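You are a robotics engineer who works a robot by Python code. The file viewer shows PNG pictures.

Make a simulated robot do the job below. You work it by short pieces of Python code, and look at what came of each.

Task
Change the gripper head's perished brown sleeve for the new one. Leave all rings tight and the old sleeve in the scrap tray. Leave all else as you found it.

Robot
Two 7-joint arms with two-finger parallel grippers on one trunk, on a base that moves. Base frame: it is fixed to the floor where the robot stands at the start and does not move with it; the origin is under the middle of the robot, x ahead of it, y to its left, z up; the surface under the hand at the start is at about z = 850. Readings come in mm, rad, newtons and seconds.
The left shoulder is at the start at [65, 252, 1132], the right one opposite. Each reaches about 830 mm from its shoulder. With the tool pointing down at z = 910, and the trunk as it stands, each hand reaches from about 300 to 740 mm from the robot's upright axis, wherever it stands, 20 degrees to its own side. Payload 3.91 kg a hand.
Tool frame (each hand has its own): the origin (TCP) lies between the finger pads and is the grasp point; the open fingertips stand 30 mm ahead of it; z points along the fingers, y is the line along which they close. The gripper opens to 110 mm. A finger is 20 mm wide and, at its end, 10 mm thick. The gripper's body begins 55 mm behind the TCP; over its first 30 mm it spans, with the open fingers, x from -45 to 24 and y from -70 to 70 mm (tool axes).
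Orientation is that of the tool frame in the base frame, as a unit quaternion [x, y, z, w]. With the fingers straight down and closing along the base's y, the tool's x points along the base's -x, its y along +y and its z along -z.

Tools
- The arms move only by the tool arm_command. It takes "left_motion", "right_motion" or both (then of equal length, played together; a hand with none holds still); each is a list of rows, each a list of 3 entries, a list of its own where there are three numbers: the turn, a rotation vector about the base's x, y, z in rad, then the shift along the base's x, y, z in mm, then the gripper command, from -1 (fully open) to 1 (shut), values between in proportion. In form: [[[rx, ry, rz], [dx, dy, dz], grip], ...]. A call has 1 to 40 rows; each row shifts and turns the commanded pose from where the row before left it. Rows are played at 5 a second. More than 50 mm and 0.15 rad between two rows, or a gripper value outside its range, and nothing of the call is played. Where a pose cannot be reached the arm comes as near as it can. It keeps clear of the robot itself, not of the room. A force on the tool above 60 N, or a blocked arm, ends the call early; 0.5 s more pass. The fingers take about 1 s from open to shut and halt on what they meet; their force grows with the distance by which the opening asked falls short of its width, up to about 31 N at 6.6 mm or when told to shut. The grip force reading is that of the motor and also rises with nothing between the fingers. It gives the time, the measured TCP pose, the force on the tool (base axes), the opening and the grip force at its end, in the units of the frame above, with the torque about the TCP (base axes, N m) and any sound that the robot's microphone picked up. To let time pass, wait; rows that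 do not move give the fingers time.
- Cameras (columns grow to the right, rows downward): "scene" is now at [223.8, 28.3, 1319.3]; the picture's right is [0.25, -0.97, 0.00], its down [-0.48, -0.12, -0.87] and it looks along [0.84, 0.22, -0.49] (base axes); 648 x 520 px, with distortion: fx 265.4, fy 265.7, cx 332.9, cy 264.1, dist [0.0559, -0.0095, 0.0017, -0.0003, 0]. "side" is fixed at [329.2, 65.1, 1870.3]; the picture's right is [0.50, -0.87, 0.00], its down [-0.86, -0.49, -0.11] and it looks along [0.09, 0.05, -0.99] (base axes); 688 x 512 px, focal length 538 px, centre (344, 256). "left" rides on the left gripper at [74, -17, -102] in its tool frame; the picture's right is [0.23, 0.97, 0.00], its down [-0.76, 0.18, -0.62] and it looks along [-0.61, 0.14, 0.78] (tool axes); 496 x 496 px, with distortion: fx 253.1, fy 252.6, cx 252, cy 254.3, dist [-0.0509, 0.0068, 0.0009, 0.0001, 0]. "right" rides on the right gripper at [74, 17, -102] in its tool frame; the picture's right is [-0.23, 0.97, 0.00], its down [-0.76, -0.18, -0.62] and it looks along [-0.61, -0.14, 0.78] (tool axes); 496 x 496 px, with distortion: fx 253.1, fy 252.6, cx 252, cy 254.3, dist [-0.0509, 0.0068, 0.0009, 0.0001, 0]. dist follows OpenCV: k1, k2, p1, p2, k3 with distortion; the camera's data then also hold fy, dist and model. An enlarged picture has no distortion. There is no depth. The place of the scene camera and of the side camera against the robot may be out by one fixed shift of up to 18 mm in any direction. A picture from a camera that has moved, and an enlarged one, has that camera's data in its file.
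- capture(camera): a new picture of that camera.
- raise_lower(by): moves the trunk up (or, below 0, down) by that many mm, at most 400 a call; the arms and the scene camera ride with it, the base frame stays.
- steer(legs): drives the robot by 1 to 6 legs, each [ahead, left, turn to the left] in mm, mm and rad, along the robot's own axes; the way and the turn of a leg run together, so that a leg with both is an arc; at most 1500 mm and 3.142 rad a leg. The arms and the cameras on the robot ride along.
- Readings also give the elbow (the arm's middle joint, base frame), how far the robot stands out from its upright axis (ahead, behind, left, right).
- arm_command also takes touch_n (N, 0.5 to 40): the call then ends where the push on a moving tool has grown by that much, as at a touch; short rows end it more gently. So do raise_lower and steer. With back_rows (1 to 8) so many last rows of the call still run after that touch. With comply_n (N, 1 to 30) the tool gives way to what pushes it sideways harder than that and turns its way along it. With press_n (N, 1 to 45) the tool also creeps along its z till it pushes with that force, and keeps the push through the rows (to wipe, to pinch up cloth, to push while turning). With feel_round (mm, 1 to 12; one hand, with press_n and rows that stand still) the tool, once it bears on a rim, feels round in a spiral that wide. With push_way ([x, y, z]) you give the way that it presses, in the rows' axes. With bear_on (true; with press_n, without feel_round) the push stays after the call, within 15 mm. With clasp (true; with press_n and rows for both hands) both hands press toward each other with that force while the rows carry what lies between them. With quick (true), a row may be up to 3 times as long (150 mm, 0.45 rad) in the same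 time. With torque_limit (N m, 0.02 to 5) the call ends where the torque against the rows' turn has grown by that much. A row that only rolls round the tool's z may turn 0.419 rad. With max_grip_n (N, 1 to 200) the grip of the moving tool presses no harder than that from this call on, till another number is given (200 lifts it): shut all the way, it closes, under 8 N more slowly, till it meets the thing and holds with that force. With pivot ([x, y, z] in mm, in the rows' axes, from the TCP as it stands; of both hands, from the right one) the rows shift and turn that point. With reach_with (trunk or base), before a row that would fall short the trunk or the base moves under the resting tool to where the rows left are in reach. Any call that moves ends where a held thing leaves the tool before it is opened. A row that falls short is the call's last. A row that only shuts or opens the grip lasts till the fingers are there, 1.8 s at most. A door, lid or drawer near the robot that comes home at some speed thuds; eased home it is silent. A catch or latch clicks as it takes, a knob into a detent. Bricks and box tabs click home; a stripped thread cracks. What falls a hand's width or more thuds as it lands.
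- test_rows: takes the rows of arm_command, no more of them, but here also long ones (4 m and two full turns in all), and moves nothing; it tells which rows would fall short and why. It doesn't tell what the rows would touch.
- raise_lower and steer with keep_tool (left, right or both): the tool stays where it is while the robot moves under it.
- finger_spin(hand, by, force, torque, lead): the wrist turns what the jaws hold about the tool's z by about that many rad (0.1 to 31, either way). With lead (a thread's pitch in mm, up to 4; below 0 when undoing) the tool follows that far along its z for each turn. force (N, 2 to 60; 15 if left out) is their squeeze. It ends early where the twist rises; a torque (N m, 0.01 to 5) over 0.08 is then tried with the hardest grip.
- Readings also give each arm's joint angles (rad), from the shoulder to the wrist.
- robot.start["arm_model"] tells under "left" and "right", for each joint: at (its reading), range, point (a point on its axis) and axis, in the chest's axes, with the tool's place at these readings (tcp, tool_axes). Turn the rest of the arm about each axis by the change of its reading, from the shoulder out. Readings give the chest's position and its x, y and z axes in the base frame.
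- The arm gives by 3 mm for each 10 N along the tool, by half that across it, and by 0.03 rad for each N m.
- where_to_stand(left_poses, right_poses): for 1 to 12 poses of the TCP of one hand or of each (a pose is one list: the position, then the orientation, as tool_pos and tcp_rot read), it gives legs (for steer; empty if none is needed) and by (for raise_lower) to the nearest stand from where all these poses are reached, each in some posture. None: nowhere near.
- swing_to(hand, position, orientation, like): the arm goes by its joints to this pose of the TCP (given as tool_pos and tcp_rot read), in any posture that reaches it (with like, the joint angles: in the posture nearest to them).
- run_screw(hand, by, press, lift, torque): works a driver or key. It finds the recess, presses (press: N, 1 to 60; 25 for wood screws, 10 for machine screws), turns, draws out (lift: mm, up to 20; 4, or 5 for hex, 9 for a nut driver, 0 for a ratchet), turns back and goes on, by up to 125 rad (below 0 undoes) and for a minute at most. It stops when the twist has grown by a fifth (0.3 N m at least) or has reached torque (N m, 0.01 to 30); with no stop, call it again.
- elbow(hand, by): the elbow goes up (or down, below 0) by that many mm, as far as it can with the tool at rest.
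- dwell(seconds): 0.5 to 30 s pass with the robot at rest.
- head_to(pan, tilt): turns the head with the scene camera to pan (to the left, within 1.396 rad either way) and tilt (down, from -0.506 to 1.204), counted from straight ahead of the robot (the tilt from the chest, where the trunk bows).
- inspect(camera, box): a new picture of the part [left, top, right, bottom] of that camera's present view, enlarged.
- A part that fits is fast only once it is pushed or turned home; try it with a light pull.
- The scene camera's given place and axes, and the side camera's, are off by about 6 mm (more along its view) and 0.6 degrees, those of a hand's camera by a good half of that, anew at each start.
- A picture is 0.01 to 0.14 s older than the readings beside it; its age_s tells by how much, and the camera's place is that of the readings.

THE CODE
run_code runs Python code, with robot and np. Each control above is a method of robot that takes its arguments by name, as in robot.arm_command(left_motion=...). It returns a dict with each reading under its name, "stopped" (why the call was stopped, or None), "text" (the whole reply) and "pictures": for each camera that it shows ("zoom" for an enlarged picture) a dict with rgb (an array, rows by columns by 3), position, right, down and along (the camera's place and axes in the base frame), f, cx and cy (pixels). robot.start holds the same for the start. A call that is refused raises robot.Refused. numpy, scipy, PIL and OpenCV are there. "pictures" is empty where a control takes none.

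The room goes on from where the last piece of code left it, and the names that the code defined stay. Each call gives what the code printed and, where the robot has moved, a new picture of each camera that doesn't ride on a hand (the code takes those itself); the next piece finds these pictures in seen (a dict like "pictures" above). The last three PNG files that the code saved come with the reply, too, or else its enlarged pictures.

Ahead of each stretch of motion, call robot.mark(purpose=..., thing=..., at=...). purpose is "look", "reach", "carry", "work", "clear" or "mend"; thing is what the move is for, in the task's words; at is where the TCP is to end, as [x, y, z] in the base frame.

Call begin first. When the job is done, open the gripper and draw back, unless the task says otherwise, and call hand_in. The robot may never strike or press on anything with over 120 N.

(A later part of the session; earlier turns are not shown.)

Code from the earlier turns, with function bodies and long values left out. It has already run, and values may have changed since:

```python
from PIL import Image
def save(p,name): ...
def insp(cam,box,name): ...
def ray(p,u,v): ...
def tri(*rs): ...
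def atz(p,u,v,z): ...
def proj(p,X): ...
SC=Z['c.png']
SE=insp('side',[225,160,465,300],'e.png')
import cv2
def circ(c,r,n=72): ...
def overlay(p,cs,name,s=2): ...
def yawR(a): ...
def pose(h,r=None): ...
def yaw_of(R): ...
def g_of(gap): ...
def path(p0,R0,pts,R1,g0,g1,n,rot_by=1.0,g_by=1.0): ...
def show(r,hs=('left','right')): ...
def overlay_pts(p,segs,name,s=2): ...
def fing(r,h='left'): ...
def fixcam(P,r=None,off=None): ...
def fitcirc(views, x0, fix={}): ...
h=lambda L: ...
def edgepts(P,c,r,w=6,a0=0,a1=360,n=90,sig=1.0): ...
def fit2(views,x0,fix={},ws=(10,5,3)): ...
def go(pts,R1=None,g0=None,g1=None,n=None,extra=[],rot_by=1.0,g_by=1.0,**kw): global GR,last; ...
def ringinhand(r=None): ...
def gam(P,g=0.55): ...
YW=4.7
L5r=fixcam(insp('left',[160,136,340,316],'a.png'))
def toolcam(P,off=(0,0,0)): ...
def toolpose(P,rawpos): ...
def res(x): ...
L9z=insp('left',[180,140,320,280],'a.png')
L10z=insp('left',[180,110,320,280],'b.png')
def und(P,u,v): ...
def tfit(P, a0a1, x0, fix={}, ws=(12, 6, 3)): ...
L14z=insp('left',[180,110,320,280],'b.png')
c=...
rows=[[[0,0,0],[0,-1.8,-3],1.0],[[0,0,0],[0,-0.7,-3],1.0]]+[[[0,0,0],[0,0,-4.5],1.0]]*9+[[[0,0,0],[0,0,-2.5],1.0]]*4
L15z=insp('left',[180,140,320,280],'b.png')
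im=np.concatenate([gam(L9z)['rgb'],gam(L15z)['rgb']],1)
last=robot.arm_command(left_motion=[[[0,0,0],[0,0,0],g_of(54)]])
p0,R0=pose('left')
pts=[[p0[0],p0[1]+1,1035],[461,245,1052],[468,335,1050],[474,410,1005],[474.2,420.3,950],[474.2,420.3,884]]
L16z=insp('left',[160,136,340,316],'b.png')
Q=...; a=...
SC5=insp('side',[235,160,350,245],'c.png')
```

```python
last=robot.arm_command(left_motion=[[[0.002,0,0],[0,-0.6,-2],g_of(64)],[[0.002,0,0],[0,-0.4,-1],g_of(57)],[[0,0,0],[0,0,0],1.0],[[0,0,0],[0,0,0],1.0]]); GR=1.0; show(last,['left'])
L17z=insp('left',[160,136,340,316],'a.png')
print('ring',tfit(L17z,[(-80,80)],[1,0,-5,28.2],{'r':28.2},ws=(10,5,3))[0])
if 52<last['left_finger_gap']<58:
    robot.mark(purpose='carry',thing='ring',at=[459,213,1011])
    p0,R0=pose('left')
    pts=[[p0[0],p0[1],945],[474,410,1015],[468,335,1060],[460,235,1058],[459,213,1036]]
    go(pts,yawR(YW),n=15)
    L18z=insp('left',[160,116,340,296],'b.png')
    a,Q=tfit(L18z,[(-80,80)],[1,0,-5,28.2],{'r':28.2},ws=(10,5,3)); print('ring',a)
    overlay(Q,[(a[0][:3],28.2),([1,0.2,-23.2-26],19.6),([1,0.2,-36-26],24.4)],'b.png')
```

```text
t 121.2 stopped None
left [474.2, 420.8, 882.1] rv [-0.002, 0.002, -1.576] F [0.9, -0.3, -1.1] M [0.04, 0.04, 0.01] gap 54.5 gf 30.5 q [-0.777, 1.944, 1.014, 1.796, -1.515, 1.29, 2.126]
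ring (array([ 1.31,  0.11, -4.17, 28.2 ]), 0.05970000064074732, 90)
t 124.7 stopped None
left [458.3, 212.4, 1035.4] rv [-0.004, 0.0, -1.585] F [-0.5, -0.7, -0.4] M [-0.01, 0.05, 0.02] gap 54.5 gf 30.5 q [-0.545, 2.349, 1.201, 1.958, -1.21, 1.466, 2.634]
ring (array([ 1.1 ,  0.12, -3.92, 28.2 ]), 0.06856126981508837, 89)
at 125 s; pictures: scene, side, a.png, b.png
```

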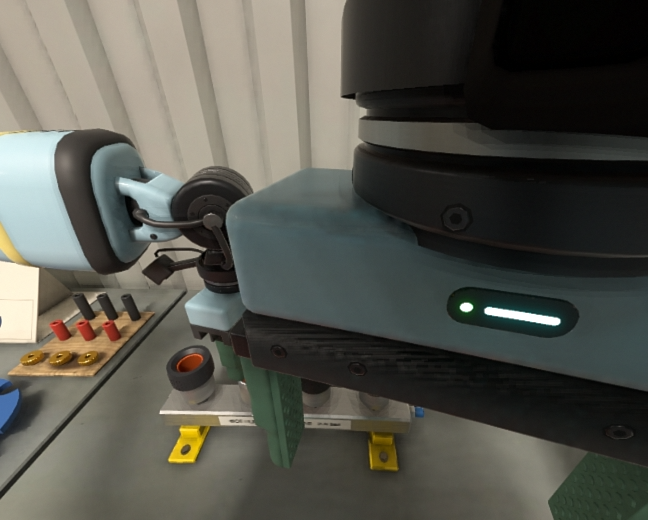

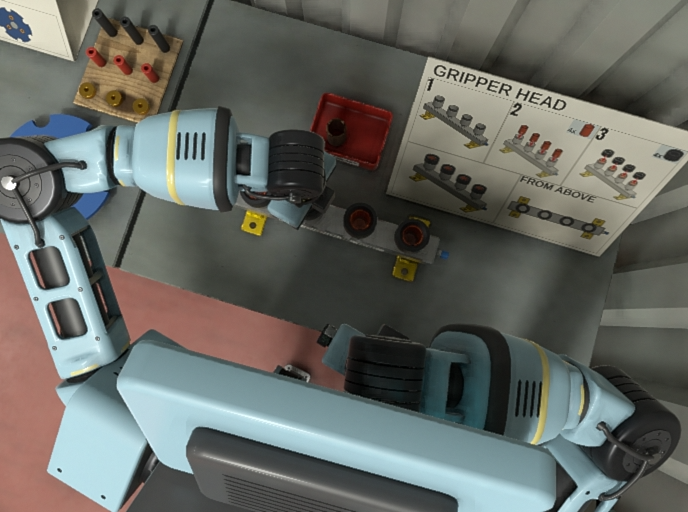

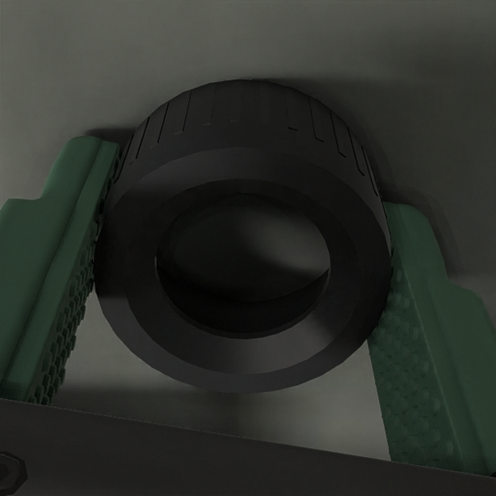

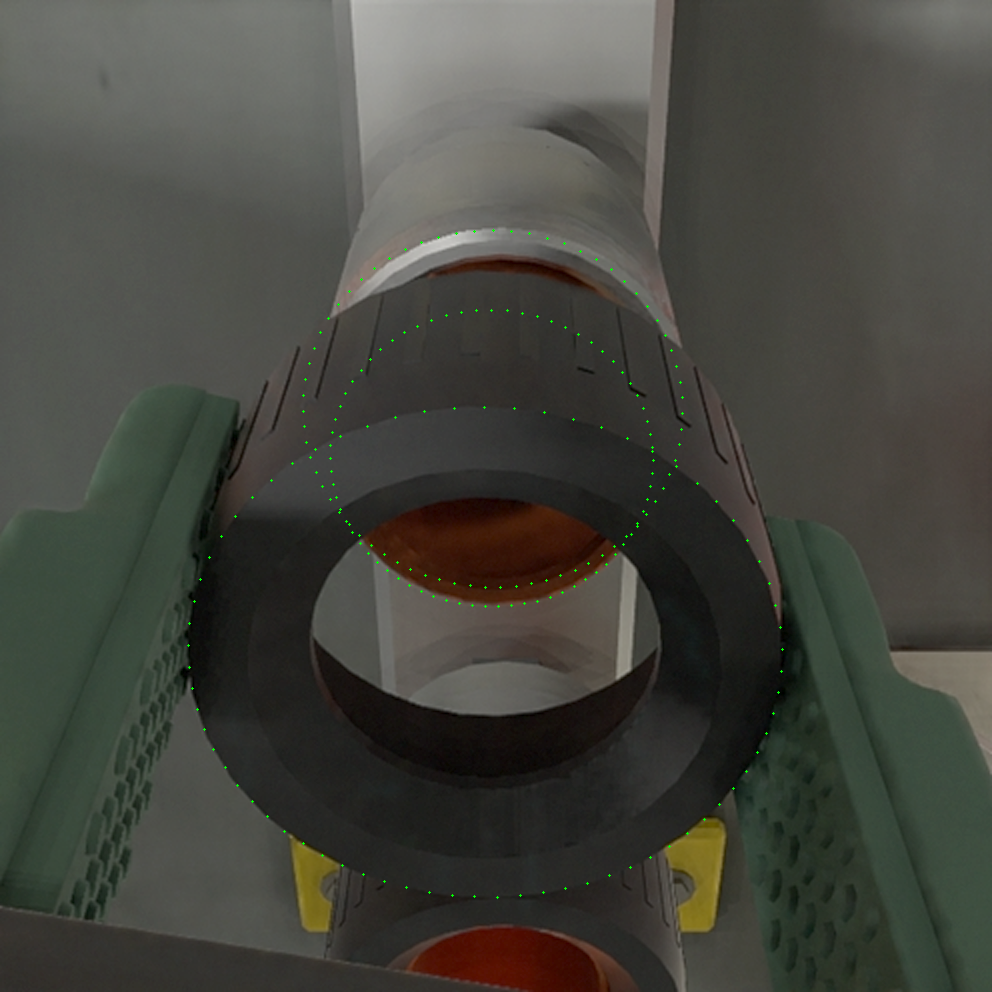

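```python
rows=[[[0.002,0,0],[0.4,0,-4.5],1.0],[[0.001,0,0],[0,0.2,-4.5],1.0]]+[[[0,0,0],[0,0,-4.5],1.0]]*2+[[[0,0,0],[0,0,-2],1.0]]*7
last=robot.arm_command(left_motion=rows,touch_n=4); show(last,['left'])
L19z=insp('left',[160,136,340,316],'b.png')
print('ring',tfit(L19z,[(-80,80)],[1,0,-5,28.2],{'r':28.2},ws=(10,5,3))[0]); print(toolpose(L19z,L19z['position'])[0])
Image.fromarray(cv2.resize(gam(L19z)['rgb'],None,fx=2,fy=2,interpolation=cv2.INTER_CUBIC)).save('b.png')
```

```text
t 127.2 stopped stopped in row 10 (left hand): the force on the tool changed by as much as was asked; the commanded pose now lies on the row's line, as far along as the tool got
left [460.3, 214.5, 1011.1] rv [-0.007, 0.0, -1.585] F [-0.3, -0.2, 0.2] M [-0.01, 0.04, 0.03] gap 54.5 gf 31.6 q [-0.59, 2.344, 1.182, 1.976, -1.26, 1.424, 2.644]
ring (array([ 1.08,  0.07, -4.02, 28.2 ]), 0.061073733798606256, 90)
[ 460.42  214.57 1009.35]
at 127 s; pictures: scene, side, b.png
```

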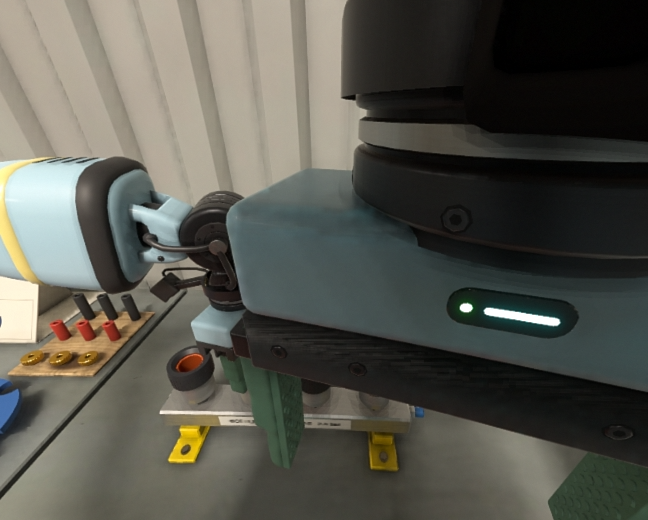

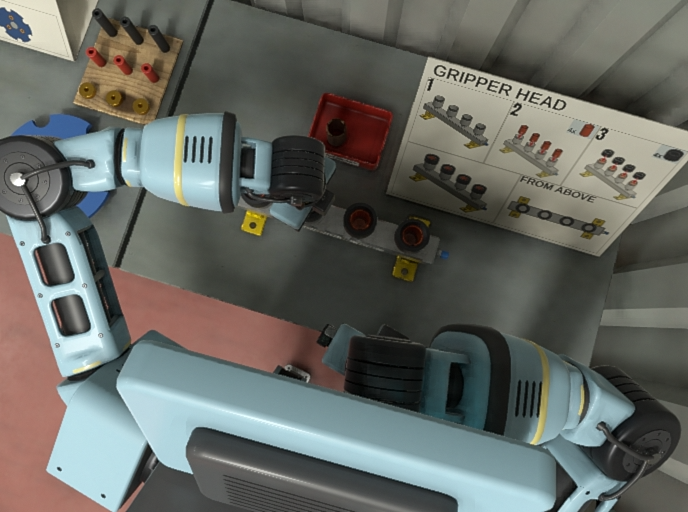

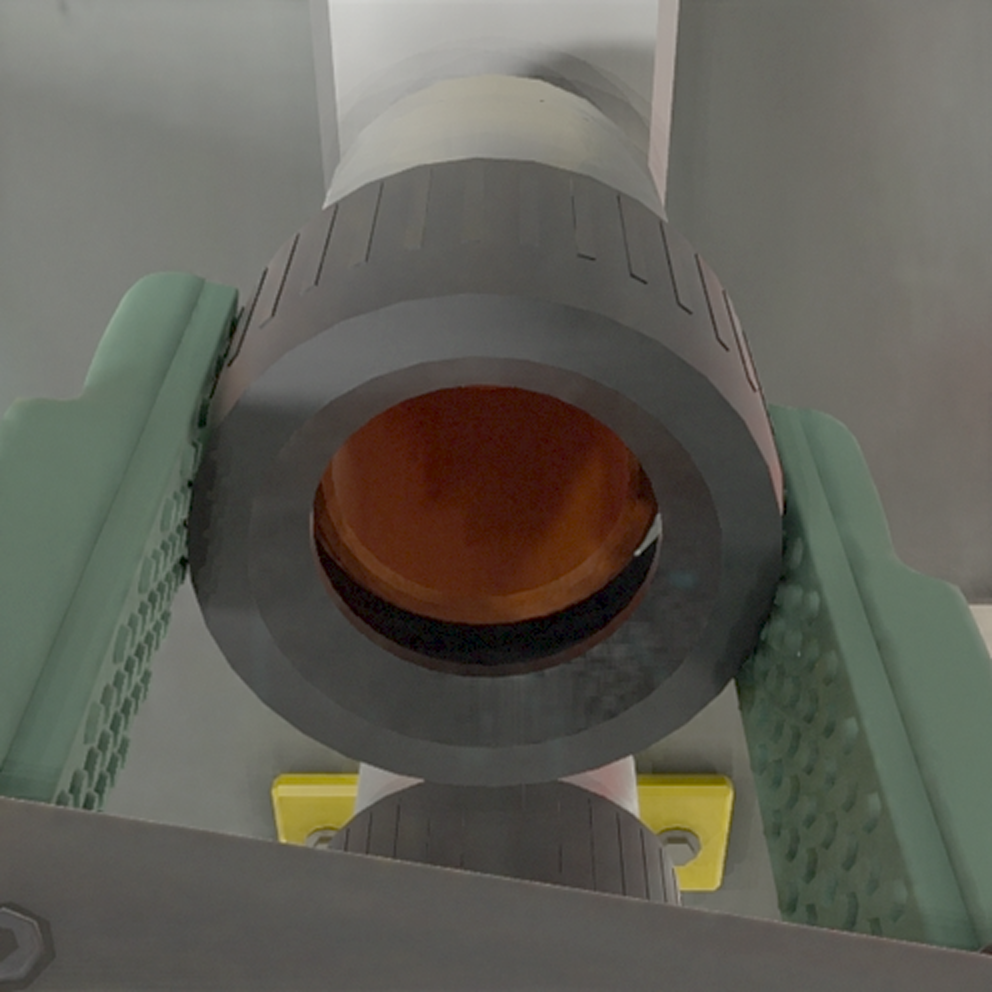

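```python
robot.mark(purpose='work',thing='ring',at=[459.5,213.5,1002])
def roll(a,n,g,dz=0):
    return [[[0,0,a/n],[0,0,dz/n],g]]*n
rows=roll(-0.4,2,1.0)+roll(-4.8,12,1.0)
print(robot.test_rows(left_motion=rows)['text'])
try:
    last=robot.arm_command(left_motion=rows,press_n=5,torque_limit=0.4)
    print(last['text'])
except robot.Refused as e: print('refused',e)
L20z=insp('left',[160,136,340,316],'b.png'); print(toolpose(L20z,L20z['position'])[0])
print('ring',tfit(L20z,[(-80,80)],[1,0,-5,28.2],{'r':28.2},ws=(10,5,3))[0])
```

```text
every row is in reach
t: 131.2
left_tool_pos: [459.2, 213.1, 1009.3]
left_tcp_rot: [0.247, 0.969, -0.001, -0.001]
left_wrist_force: [-1.1, 4.5, 4.7]
left_moment: [-0.04, 0.05, 0.03]
left_finger_gap: 54.5
left_finger_force: 30.3
left_joint angles: [-0.675, 2.325, 1.281, 1.977, -1.306, 1.48, -2.532]
left_elbow: [299.7, 476.3, 1217.2]
right_tool_pos: [298.9, 13.4, 1191.6]
right_tcp_rot: [-0.001, 1.0, 0.0, -0.001]
right_wrist_force: [0.3, -0.3, 1.0]
right_moment: [-0.03, 0.02, 0.01]
right_finger_gap: 110.0
right_finger_force: 0.0
right_joint angles: [2.374, 0.08, -1.04, 1.843, -1.075, 1.983, -1.185]
right_elbow: [377.7, -252.4, 1245.6]
left joints allow a turn about the tool's z of: [0.524, -5.585]
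trunk travel left (down, up): [-391.0, 124.0]
robot x, y, heading: [-0.4, -0.1, 0.003]
stands out: [510.0, 295.0, 546.0, 323.0]
chest position: [48.6, 0.6, 1136.1]
chest axes: [[0.8858, 0.0, -0.4641], [-0.0001, 1.0, -0.0003], [0.4641, 0.0003, 0.8858]]
head pan, tilt: [0.257, 0.515]
[ 459.02  214.79 1007.34]
ring (array([ 0.98,  0.04, -3.95, 28.2 ]), 0.0708216913528048, 88)
at 131 s; pictures: scene, side, b.png
```

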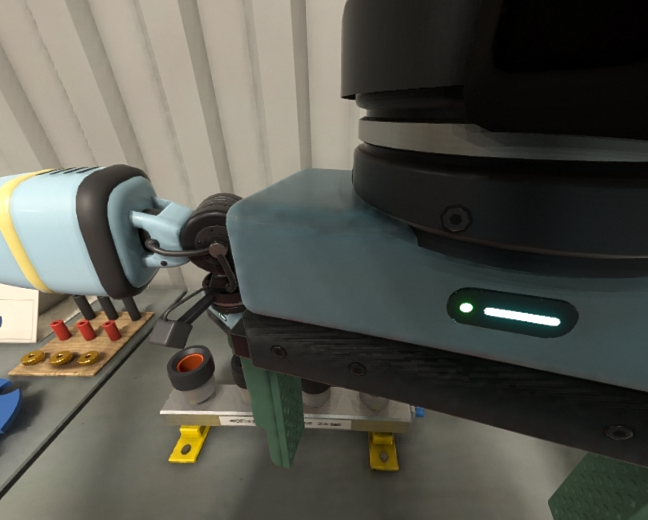

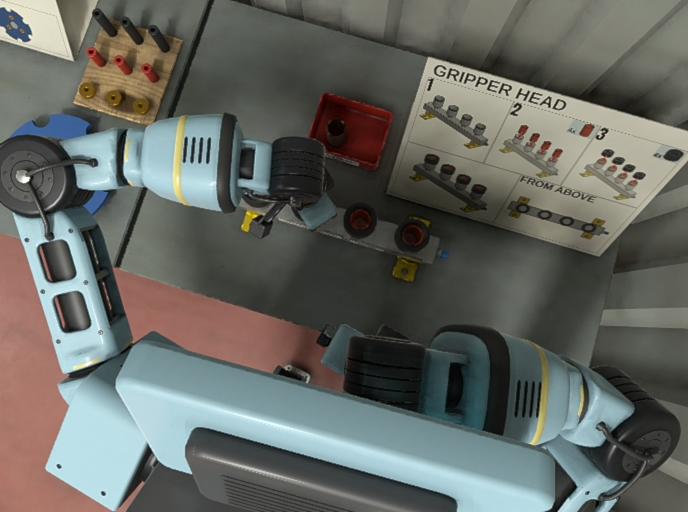

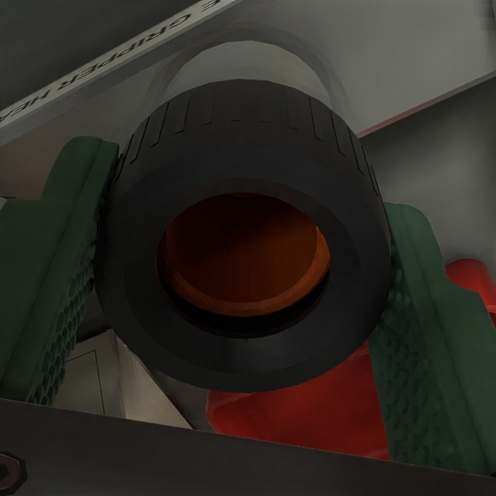

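```python
TURN=5.2
def regrip(a=5.2,sh=(0,0,0)):
    global last
    n=int(np.ceil(a/0.4)); go_=g_of(66)
    last=robot.arm_command(left_motion=[[[0,0,0],list(sh),go_]]*1+[[[0,0,0],[0,0,0],go_]]+roll(a,n,go_)+[[[0,0,0],[0,0,0],1.0]]*2); show(last,['left'])
def stroke(a=5.2,tl=0.35,step=0.4):
    global last,TURN
    n=int(np.ceil(a/step-1e-9)); q0=last['left_joint angles'][6]
    last=robot.arm_command(left_motion=roll(-a,n,1.0,-3*a/(2*np.pi)),torque_limit=tl); show(last,['left'])
    TURN+=q0-last['left_joint angles'][6]; print('turned',TURN)
regrip(5.2,(0,0.5,1.0)); stroke()
print('ring',tfit(insp('left',[160,136,340,316],'b.png'),[(-80,80)],[1,0,-5,28.2],{'r':28.2},ws=(10,5,3))[0])
if not last['stopped'] and np.linalg.norm(last['left_wrist_force'])<15:
    regrip(); stroke()
    print('ring',tfit(insp('left',[160,136,340,316],'b.png'),[(-80,80)],[1,0,-5,28.2],{'r':28.2},ws=(10,5,3))[0])
```

```text
t 135.4 stopped None
left [459.3, 213.1, 1009.2] rv [0.007, 0.0, -1.582] F [0.3, 0.0, 0.6] M [0.02, -0.02, 0.01] gap 54.6 gf 30.7 q [-0.291, 2.498, 0.775, 1.983, -1.066, 1.147, 2.532]
t 138.5 stopped None
left [460.5, 213.5, 1006.9] rv [0.006, 0.006, -0.507] F [-0.1, 0.6, 3.6] M [0.04, 0.02, 0.01] gap 54.6 gf 30.7 q [-0.7, 2.323, 1.312, 1.979, -1.321, 1.503, -2.532]
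turned 10.264
ring (array([ 1.15,  0.03, -3.95, 28.2 ]), 0.06324555114522923, 87)
t 143.0 stopped None
left [460.6, 213.2, 1006.4] rv [0.007, -0.007, -1.582] F [-0.7, 0.1, 0.7] M [0.01, -0.01, -0.01] gap 54.8 gf 30.7 q [-0.351, 2.457, 0.852, 1.986, -1.124, 1.196, 2.571]
t 146.1 stopped None
left [460.3, 213.4, 1002.7] rv [0.008, 0.0, -0.507] F [0.0, 1.3, 0.8] M [-0.11, -0.01, 0.02] gap 54.8 gf 30.6 q [-0.703, 2.321, 1.318, 1.983, -1.328, 1.503, -2.527]
turned 15.362
ring (array([ 0.32, -0.02, -3.24, 28.2 ]), 0.05592826306400411, 85)
at 146 s; pictures: scene, side, b.png
```

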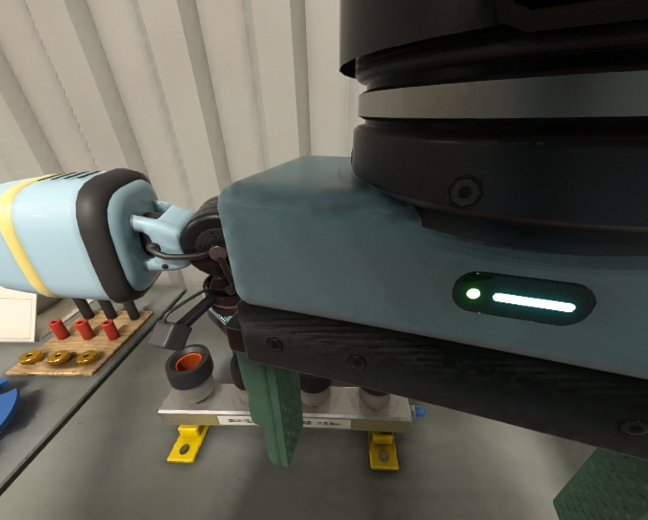

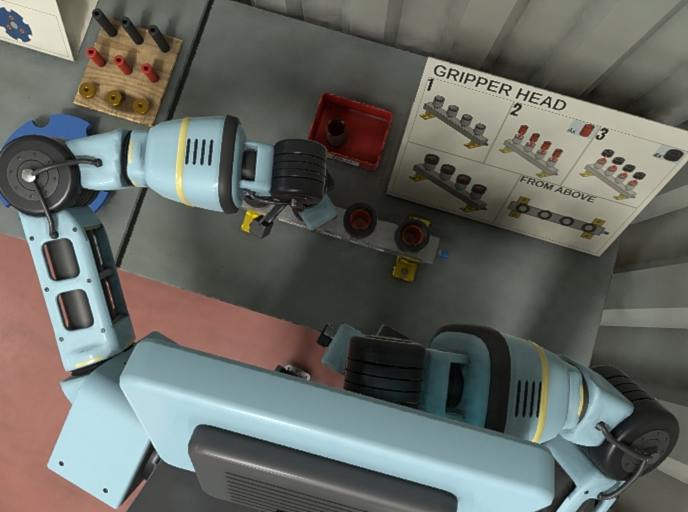

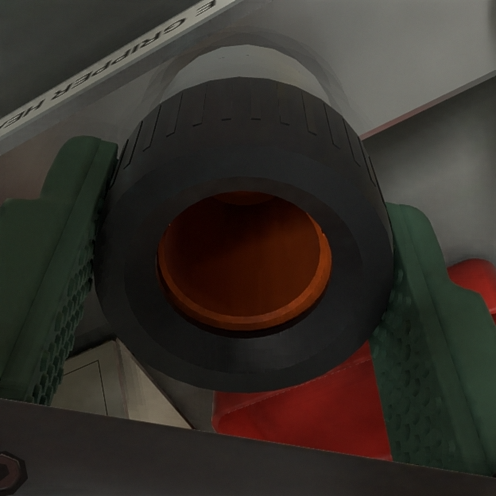

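```python
regrip()
y0=np.mod(yaw_of(pose('left')[1])[2],2*np.pi)
k=-3/(2*np.pi)
rows=roll(-2.0,5,1.0,2.0*k)+roll(-0.4,2,1.0,0.4*k)+roll(-2.8,28,1.0,2.8*k)
last=robot.arm_command(left_motion=rows,torque_limit=0.5); print(last['text']); show(last,['left'])
y1=np.mod(yaw_of(pose('left')[1])[2]+1,2*np.pi)-1; print('stroke',y0-y1)
Lq=insp('left',[160,136,340,316],'b.png')
print('ring',tfit(Lq,[(-80,80)],[1,0,-5,28.2],{'r':28.2},ws=(10,5,3))[0])
```

```text
t 150.6 stopped None
left [459.9, 213.5, 1002.7] rv [0.007, -0.002, -1.588] F [0.1, 0.3, 0.7] M [-0.02, 0.07, -0.09] gap 55.2 gf 30.5 q [-0.368, 2.454, 0.86, 1.986, -1.138, 1.199, 2.574]
t: 156.1
left_tool_pos: [460.0, 213.8, 1001.6]
left_tcp_rot: [-0.484, 0.875, 0.002, -0.003]
left_wrist_force: [-0.1, 0.0, 0.5]
left_moment: [0.04, 0.01, -0.28]
left_finger_gap: 55.2
left_finger_force: 30.8
left_joint angles: [-0.648, 2.335, 1.222, 1.979, -1.297, 1.438, -1.031]
left_elbow: [298.3, 475.2, 1226.8]
right_tool_pos: [299.4, 13.0, 1191.4]
right_tcp_rot: [-0.001, 1.0, 0.0, -0.001]
right_wrist_force: [-1.2, 0.8, 0.6]
right_moment: [-0.03, 0.01, 0.0]
right_finger_gap: 110.0
right_finger_force: 0.0
right_joint angles: [2.372, 0.08, -1.04, 1.845, -1.075, 1.981, -1.185]
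right_elbow: [375.6, -252.2, 1246.6]
left joints allow a turn about the tool's z of: [1.92, -4.189]
trunk travel left (down, up): [-391.0, 123.0]
robot x, y, heading: [-0.4, -0.1, 0.003]
stands out: [521.0, 294.0, 545.0, 324.0]
chest position: [48.7, 1.0, 1136.2]
chest axes: [[0.8859, 0.0, -0.4638], [0.0, 1.0, -0.0001], [0.4638, 0.0001, 0.8859]]
head pan, tilt: [0.257, 0.515]
stopped in row 21 (left hand): the torque grew by the amount asked; the commanded pose is now the measured one
t 156.1 stopped stopped in row 21 (left hand): the torque grew by the amount asked; the commanded pose is now the measured one
left [460.0, 213.8, 1001.6] rv [0.004, 0.006, 1.011] F [-0.1, 0.0, 0.5] M [0.04, 0.01, -0.28] gap 55.2 gf 30.8 q [-0.648, 2.335, 1.222, 1.979, -1.297, 1.438, -1.031]
stroke 3.684920677520053
ring (array([ 0.92,  0.1 , -3.53, 28.2 ]), 0.058003629130343626, 90)
at 156 s; pictures: scene, side, b.png
```

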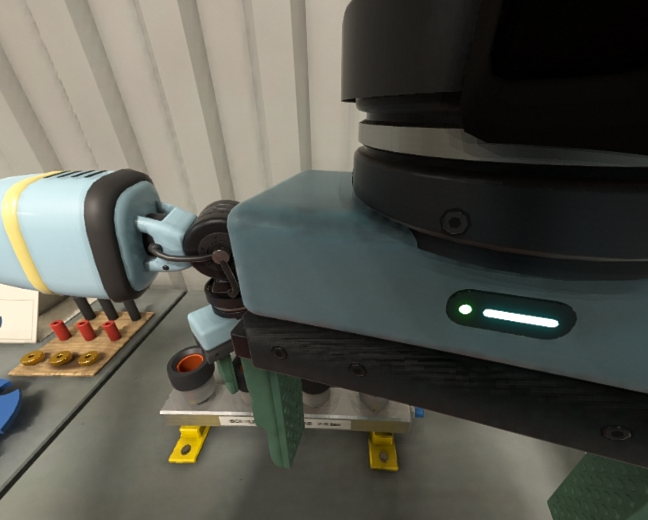

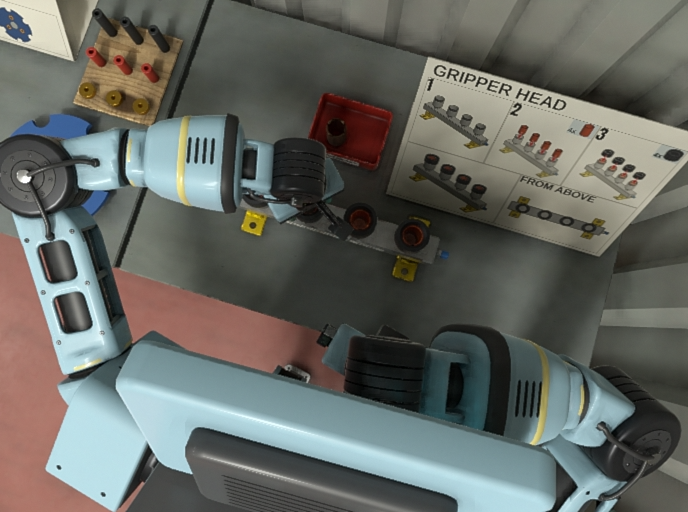

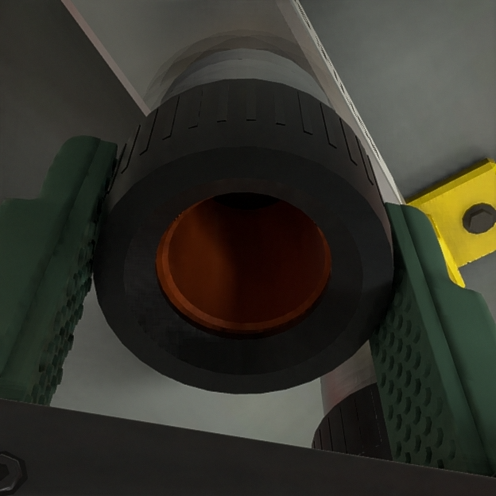

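```python
y0=y1
last=robot.arm_command(left_motion=roll(-0.4,20,1.0),torque_limit=1.1); print(last['text'].split('\n')[-2:]); show(last,['left'])
y1=np.mod(yaw_of(pose('left')[1])[2]+1,2*np.pi)-1; print('more',y0-y1)
Lq2=insp('left',[160,136,340,316],'b.png')
im=np.concatenate([gam(Lq)['rgb'],gam(Lq2)['rgb']],1); Image.fromarray(cv2.resize(im,None,fx=1.5,fy=1.5,interpolation=cv2.INTER_CUBIC)).save('b.png')
```

```text
['chest axes: [[0.8865, 0.0, -0.4627], [0.0, 1.0, 0.0], [0.4627, 0.0, 0.8865]]', 'head pan, tilt: [0.257, 0.515]']
t 161.2 stopped None
left [460.0, 213.7, 1001.6] rv [0.004, 0.006, 0.649] F [0.6, -0.5, 0.6] M [0.23, -0.01, 0.96] gap 55.3 gf 31.2 q [-0.672, 2.33, 1.25, 1.981, -1.312, 1.454, -1.384]
more 0.36131232538203584
at 161 s; pictures: scene, side, b.png
```

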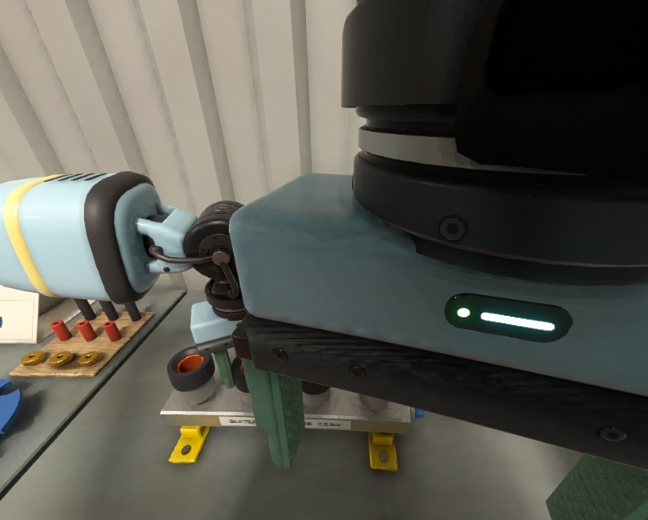

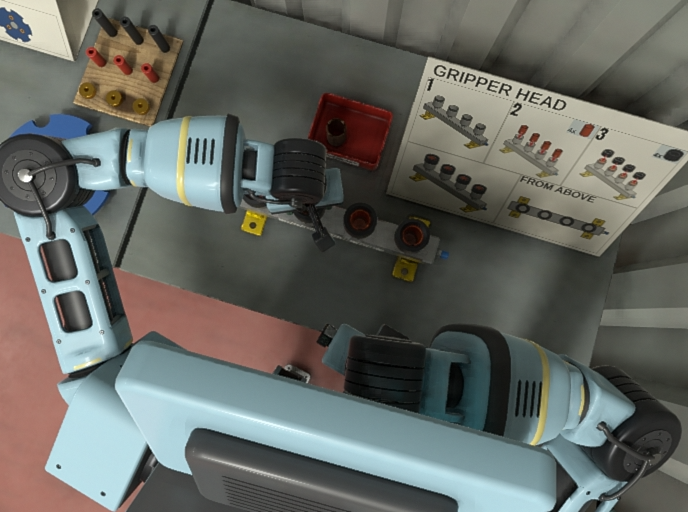

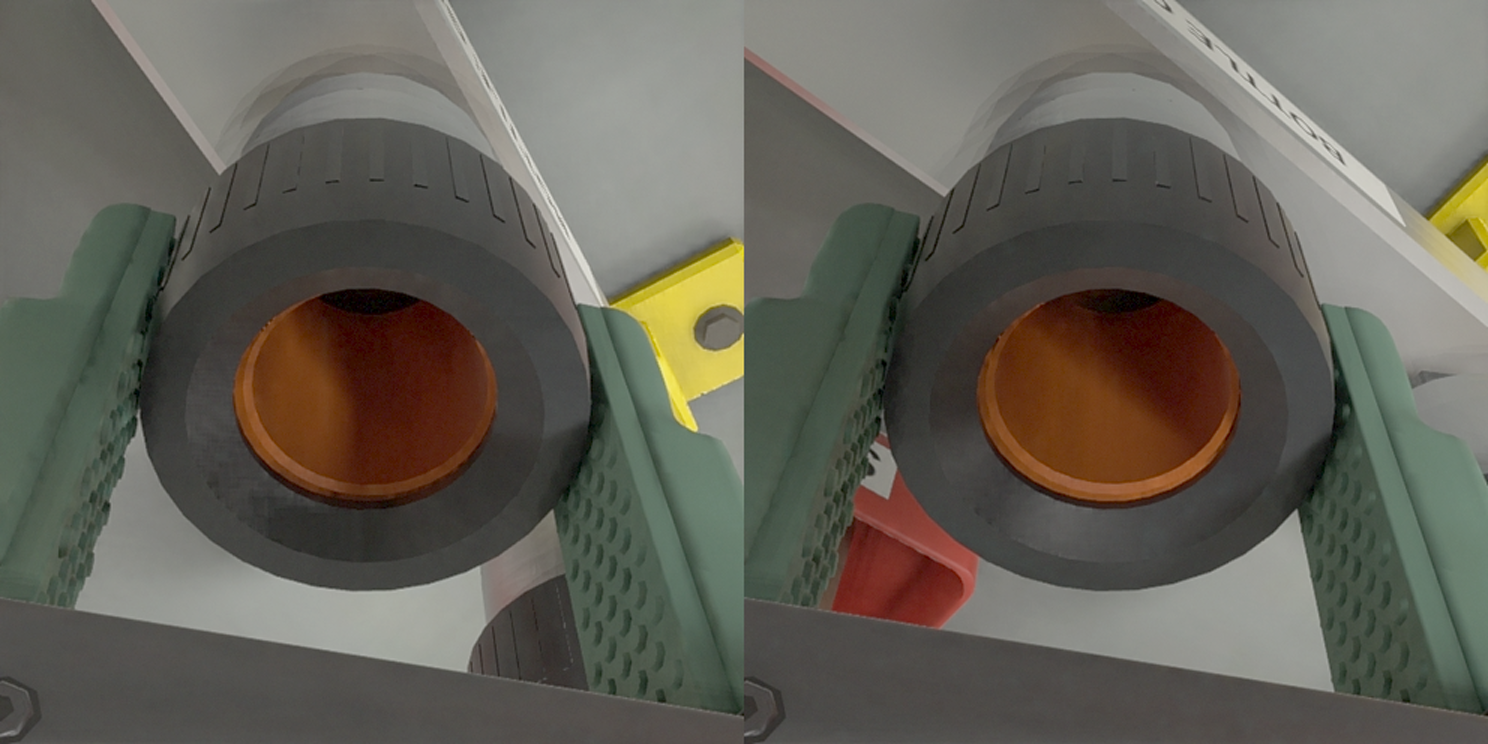

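```python
y0=y1
last=robot.arm_command(left_motion=roll(-0.09,4,1.0),torque_limit=0.4); print(last['text'].split('\n')[-1:]); show(last,['left'])
y1=np.mod(yaw_of(pose('left')[1])[2]+1,2*np.pi)-1; print('more',y0-y1)
Lq3=insp('left',[160,136,340,316],'b.png')
im=np.concatenate([gam(P)['rgb'][60:200,100:400] for P in (Lq,Lq2,Lq3)],0); Image.fromarray(cv2.resize(im,None,fx=2.5,fy=2.5,interpolation=cv2.INTER_CUBIC)).save('b.png')
```

```text
['head pan, tilt: [0.257, 0.515]']
t 162.1 stopped None
left [460.1, 213.8, 1001.5] rv [0.004, -0.002, 0.568] F [-0.2, -0.1, 0.5] M [0.0, 0.0, 1.09] gap 55.4 gf 30.7 q [-0.674, 2.33, 1.25, 1.983, -1.316, 1.454, -1.464]
more 0.0816017792062349
at 162 s; pictures: scene, side, b.png
```

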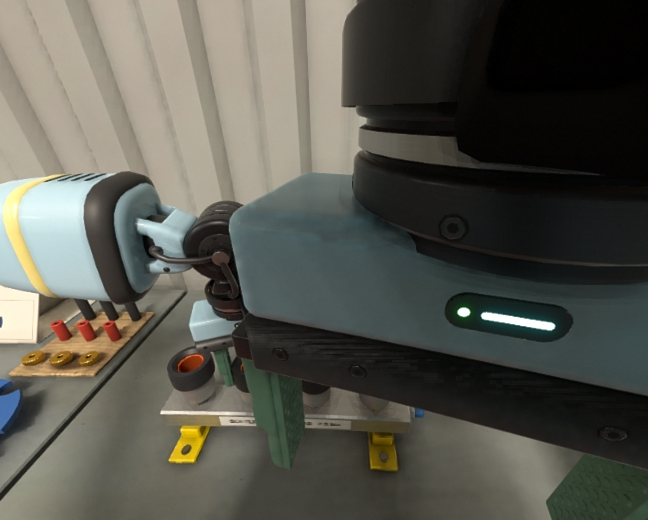

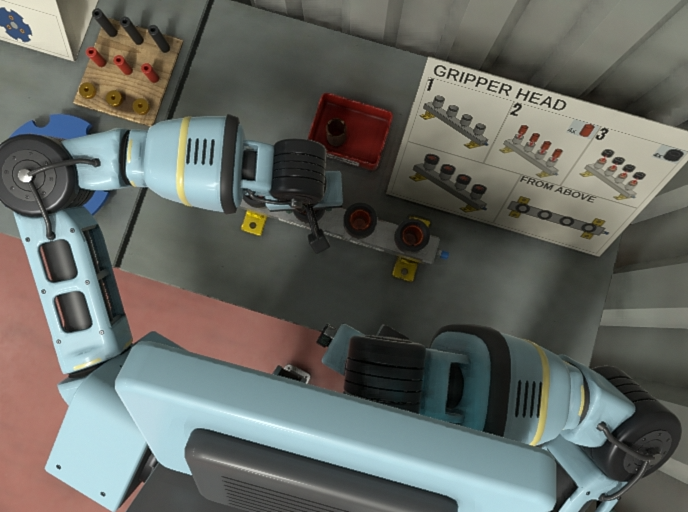

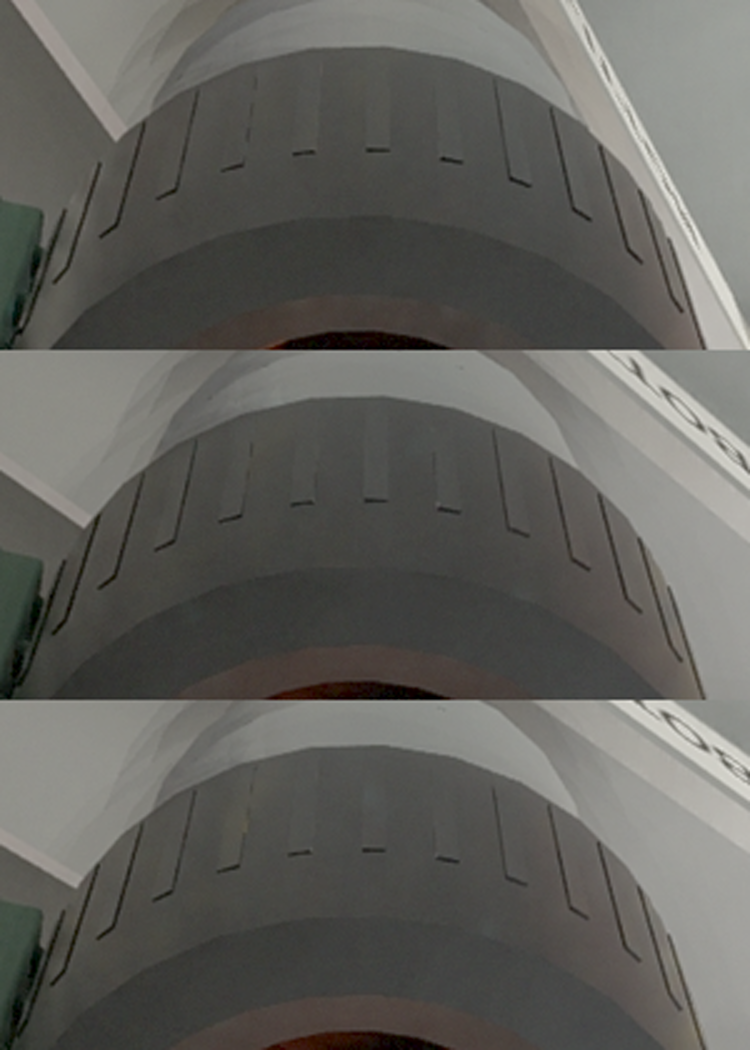

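```python
robot.mark(purpose='clear',thing='ring',at=[460,214,1085])
last=robot.arm_command(left_motion=[[[0,0,0.02],[0,0,0],g_of(74)]]+[[[0,0,0],[0,0,0],g_of(74)]]); GR=g_of(74); show(last,['left'])
p0,R0=pose('left')
go([[p0[0],p0[1],1040],[p0[0],p0[1],1090]],yawR(0.3),g1=g_of(84),n=5)
L21=robot.capture(camera='left')['pictures']['left']; save(L21,'a.png')
u=np.array([0.2175,-0.976]); cs=[np.array([459.7,213.7])+u*90*k for k in (-1,0,1,2)]
RV=[]
for i,c in enumerate(cs):
    q=proj(L21,[*c,992]); print(q)
    q=np.array(q); 
    RV.append(q)
```

```text
t 162.6 stopped None
left [460.1, 213.5, 1001.5] rv [0.004, 0.006, 0.551] F [0.9, 0.6, -0.7] M [0.01, 0.0, -0.03] gap 74.4 gf 0.0 q [-0.675, 2.33, 1.25, 1.979, -1.311, 1.456, -1.484]
t 164.0 stopped None
left [459.9, 214.2, 1089.7] rv [-0.002, 0.002, 0.299] F [-0.2, -0.3, 1.1] M [0.02, -0.02, -0.01] gap 84.3 gf 0.0 q [-0.557, 2.349, 1.354, 1.89, -1.164, 1.62, -1.778]
[350.6  203.52]
[251.97 172.71]
[135.47 136.33]
[-4.23 92.69]
at 164 s; pictures: scene, side, a.png
```

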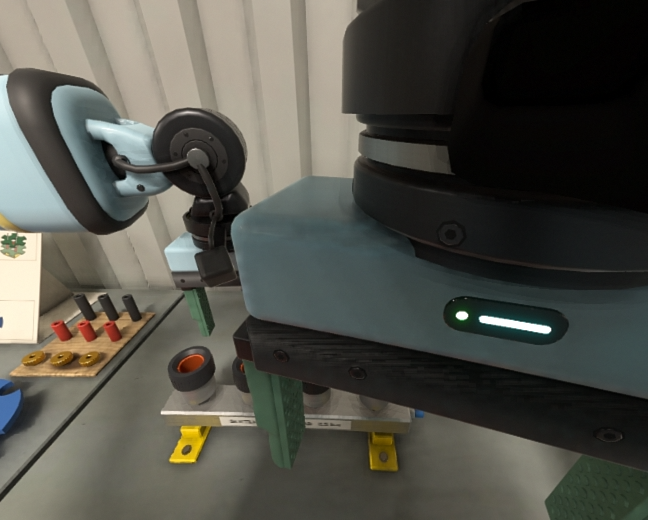

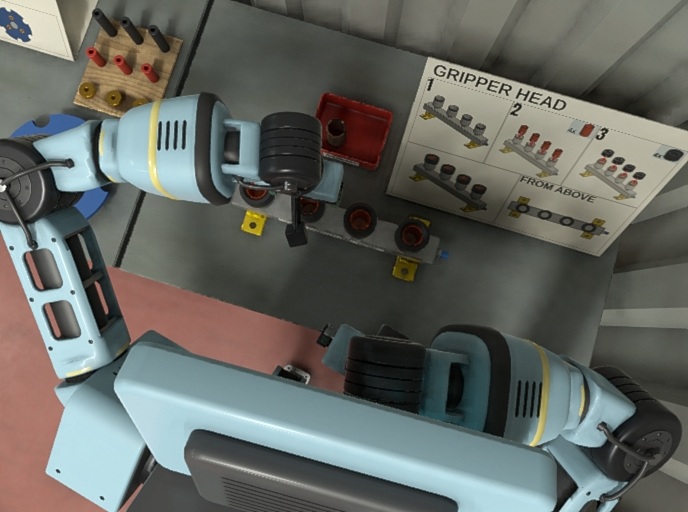

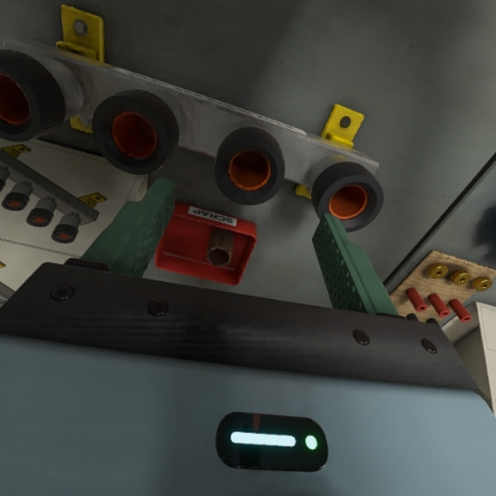

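```python
boxes=[[300,148,396,244],[202,118,298,214],[85,82,185,182],[0,45,100,145]]
V=[fixcam(insp('left',b,'t.png')) for b in boxes]
im=np.concatenate([np.concatenate([gam(V[0])['rgb'],gam(V[1])['rgb']],1),np.concatenate([gam(V[2])['rgb'],gam(V[3])['rgb']],1)],0); Image.fromarray(im).save('a.png')
FT=[]
for i,(P,c) in enumerate(zip(V,cs)):
    a=fit2([(P,-75,100)],[*c,997,28],{'z':997},ws=(25,12,6,3)); FT.append(a[0]); print(i+1,a)
FT=np.array(FT); print(np.diff(FT[:,:2],axis=0))
# side camera, first pictures for rings 1,2 and now for 3,4
S3=insp('side',[335,193,385,243],'t.png'); S4=insp('side',[388,210,438,260],'t.png')
out=[]
for P,uv in ((SC,(128,171)),(SC,(437,263))):
    c=atz(P,*uv,993); out.append(fit2([(P,-60,130)],[c[0],c[1],997,27.5],{'z':997},ws=(8,4,3))[0])
for P,c in ((S3,atz(SE,388,227,993)),(S4,atz(SE,538,271,993))):
    out.append(fit2([(P,-60,100)],[c[0],c[1],997,27.5],{'z':997},ws=(14,8,4))[0])
out=np.array(out); print(out,np.diff(out[:,:2],axis=0))
Image.fromarray(np.concatenate([gam(S3)['rgb'],gam(S4)['rgb']],1)).save('b.png')
import os; os.remove('t.png')
```

```text
1 (array([439.34, 301.29, 997.  ,  30.04]), 0.12343174515839905, 51)
2 (array([459.96, 213.86, 997.  ,  27.88]), 0.03666712077330736, 90)
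3 (array([479.81, 124.34, 997.  ,  27.95]), 0.03672570894634042, 88)
4 (array([490.44,  32.57, 997.  ,  37.3 ]), 0.13430455858820878, 36)
[[ 20.62 -87.43]
 [ 19.85 -89.52]
 [ 10.63 -91.77]]
[[437.1  294.6  997.    28.46]
 [457.59 207.54 997.    27.55]
 [477.72 119.36 997.    27.51]
 [497.7   31.12 997.    27.57]] [[ 20.49 -87.05]
 [ 20.13 -88.18]
 [ 19.98 -88.24]]
at 164 s; pictures: a.png, b.png
```

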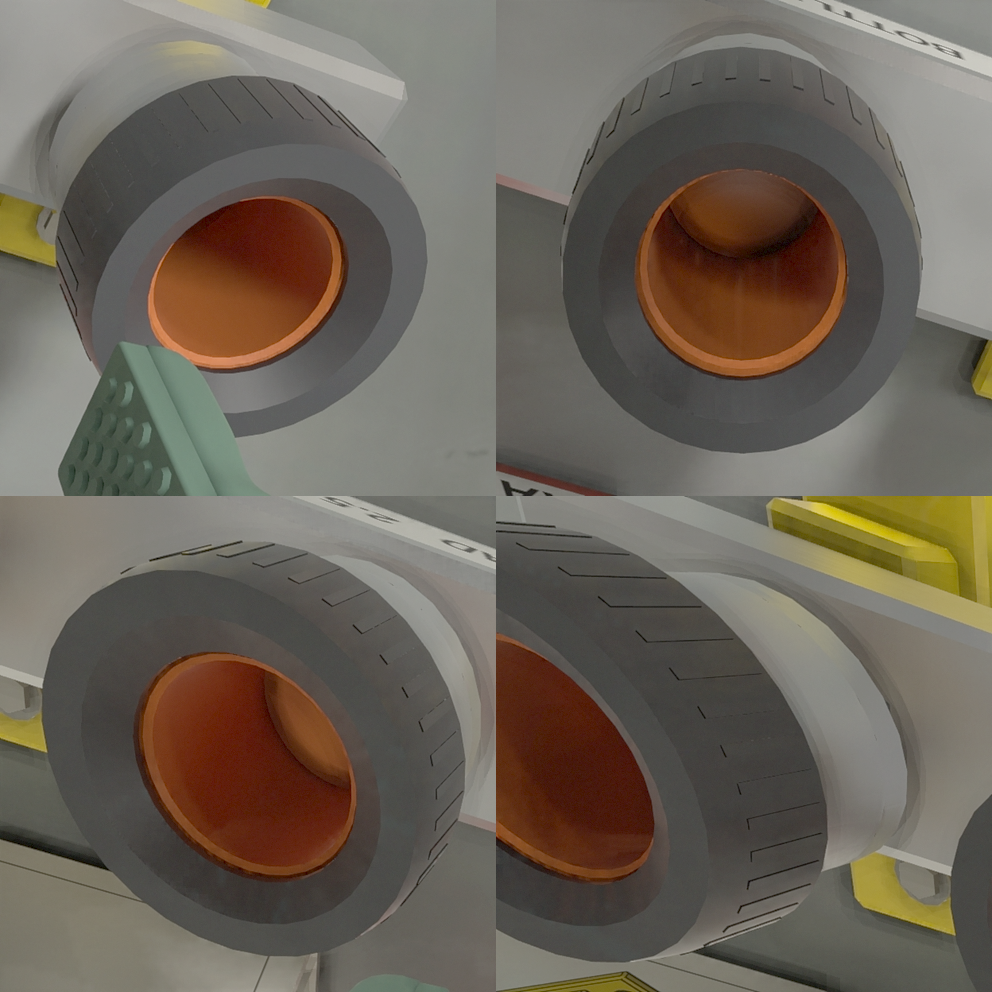

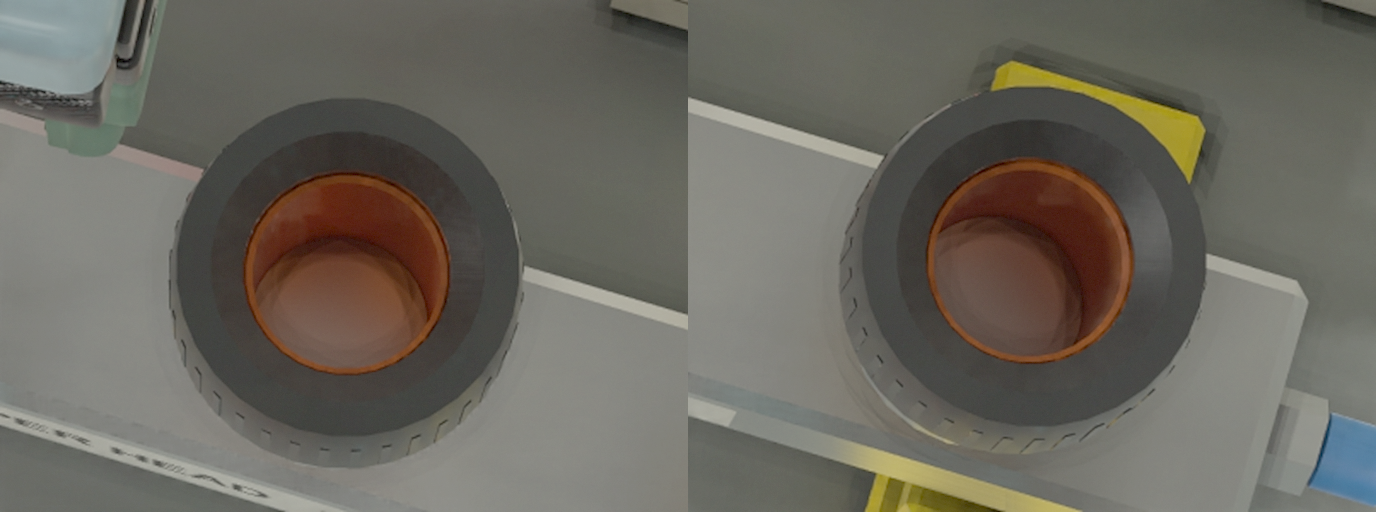

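```python
init=[[439.8,301.8],[460,213.9],[479.8,124.5],[499.5,35]]
arcs=[[(20,300)],[(0,360)],[(0,360)],[(20,200)]]
FT=[]
for i,P in enumerate(V):
    best=None
    for dx in (-2,0,2):
        for dy in (-2,0,2):
            try: a=fit2([(P,*ar) for ar in arcs[i]],[init[i][0]+dx,init[i][1]+dy,997,22.5],{'z':997,'r':22.5},ws=(8,4,3))
            except Exception as e: continue
            if best is None or a[1]/a[2]**2<best[1]/best[2]**2: best=a
    FT.append(best[0]); print(i+1,best)
FT=np.array(FT); print(np.diff(FT[:,:2],axis=0))
out=[]
for P,c in ((SC5,[437.4,295.8]),(SC,[457.6,207.5]),(S3,[477.7,119.4]),(S4,[497.7,31.1])):
    out.append(fit2([(P,0,360)],[*c,997,22.2],{'z':997},ws=(4,3,2))[0])
out=np.array(out); print(out,np.diff(out[:,:2],axis=0))
ims=[]
for P,f in zip(V,FT):
    overlay(P,[(f[:3],22.5),(f[:3],27.9)],'a.png',s=1); ims.append(np.array(Image.open('a.png')))
Image.fromarray(np.concatenate([np.concatenate(ims[:2],1),np.concatenate(ims[2:],1)],0)).save('a.png')
```

```text
1 (array([440.45, 303.42, 997.  ,  22.5 ]), 0.1179007911448906, 85)
2 (array([460.08, 213.88, 997.  ,  22.5 ]), 0.170338705965829, 81)
3 (array([479.71, 124.31, 997.  ,  22.5 ]), 0.08116226968579099, 59)
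4 (array([499.74,  34.55, 997.  ,  22.5 ]), 0.048079607774452526, 78)
[[ 19.63 -89.53]
 [ 19.62 -89.57]
 [ 20.03 -89.76]]
[[437.65 295.62 997.    21.97]
 [457.73 207.54 997.    22.  ]
 [477.72 119.33 997.    22.01]
 [497.8   31.13 997.    22.04]] [[ 20.08 -88.09]
 [ 19.99 -88.21]
 [ 20.08 -88.2 ]]
at 164 s; pictures: a.png
```

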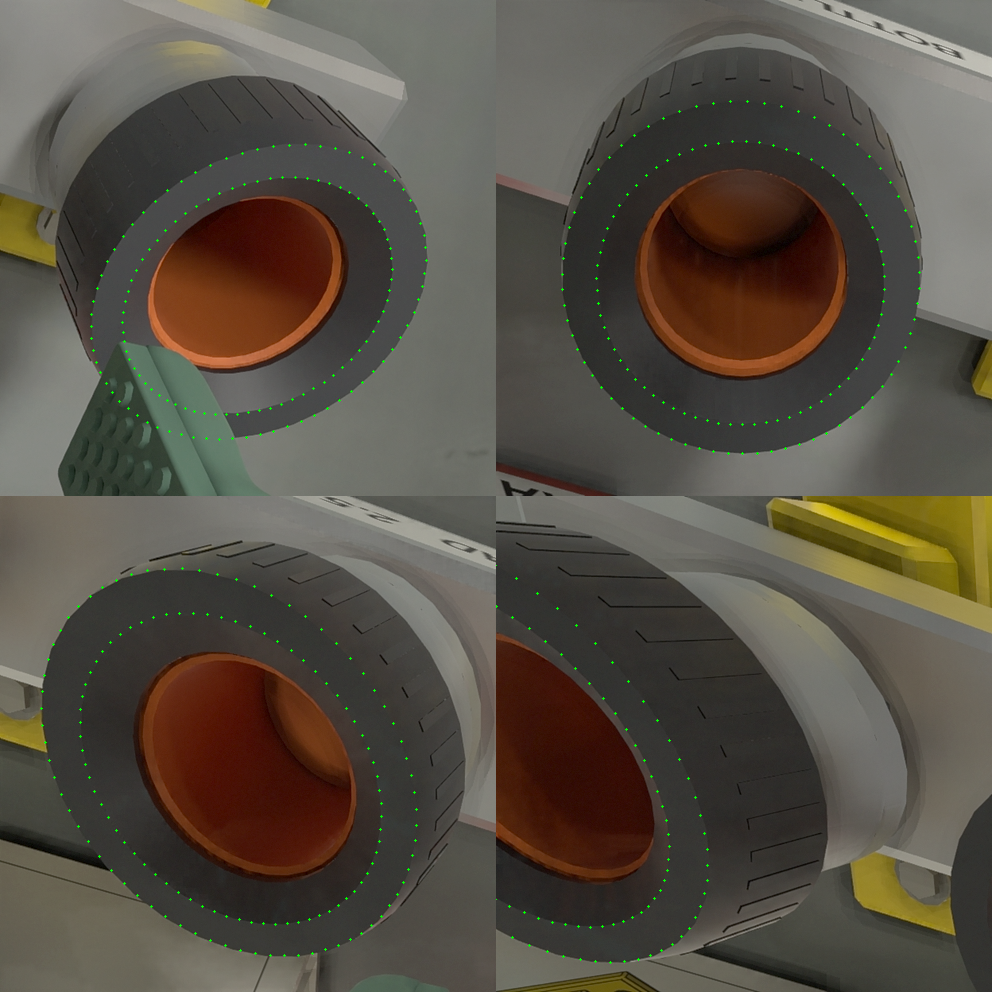

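```python
robot.mark(purpose='clear',thing='gripper head',at=[405,325,1145])
go([[405,325,1145]],yawR(0.2),g1=-1,n=6)
_=insp('side',[215,75,465,300],'a.png'); show(last,['right'])
```

```text
t 165.7 stopped None
left [403.6, 324.9, 1144.5] rv [-0.002, -0.006, 0.194] F [0.6, 1.2, 0.0] M [0.01, 0.04, -0.02] gap 110.0 gf 0.0 q [-0.367, 2.032, 1.354, 1.977, -1.105, 1.838, -2.049]
t 165.7 stopped None
right [299.0, 13.0, 1191.6] rv [0.0, 0.002, 0.002] F [-0.5, -0.3, -0.6] M [0.04, -0.03, 0.0] gap 110.0 gf 0.0 q [2.367, 0.082, -1.044, 1.848, -1.079, 1.977, -1.187]
at 166 s; pictures: scene, side, a.png
```

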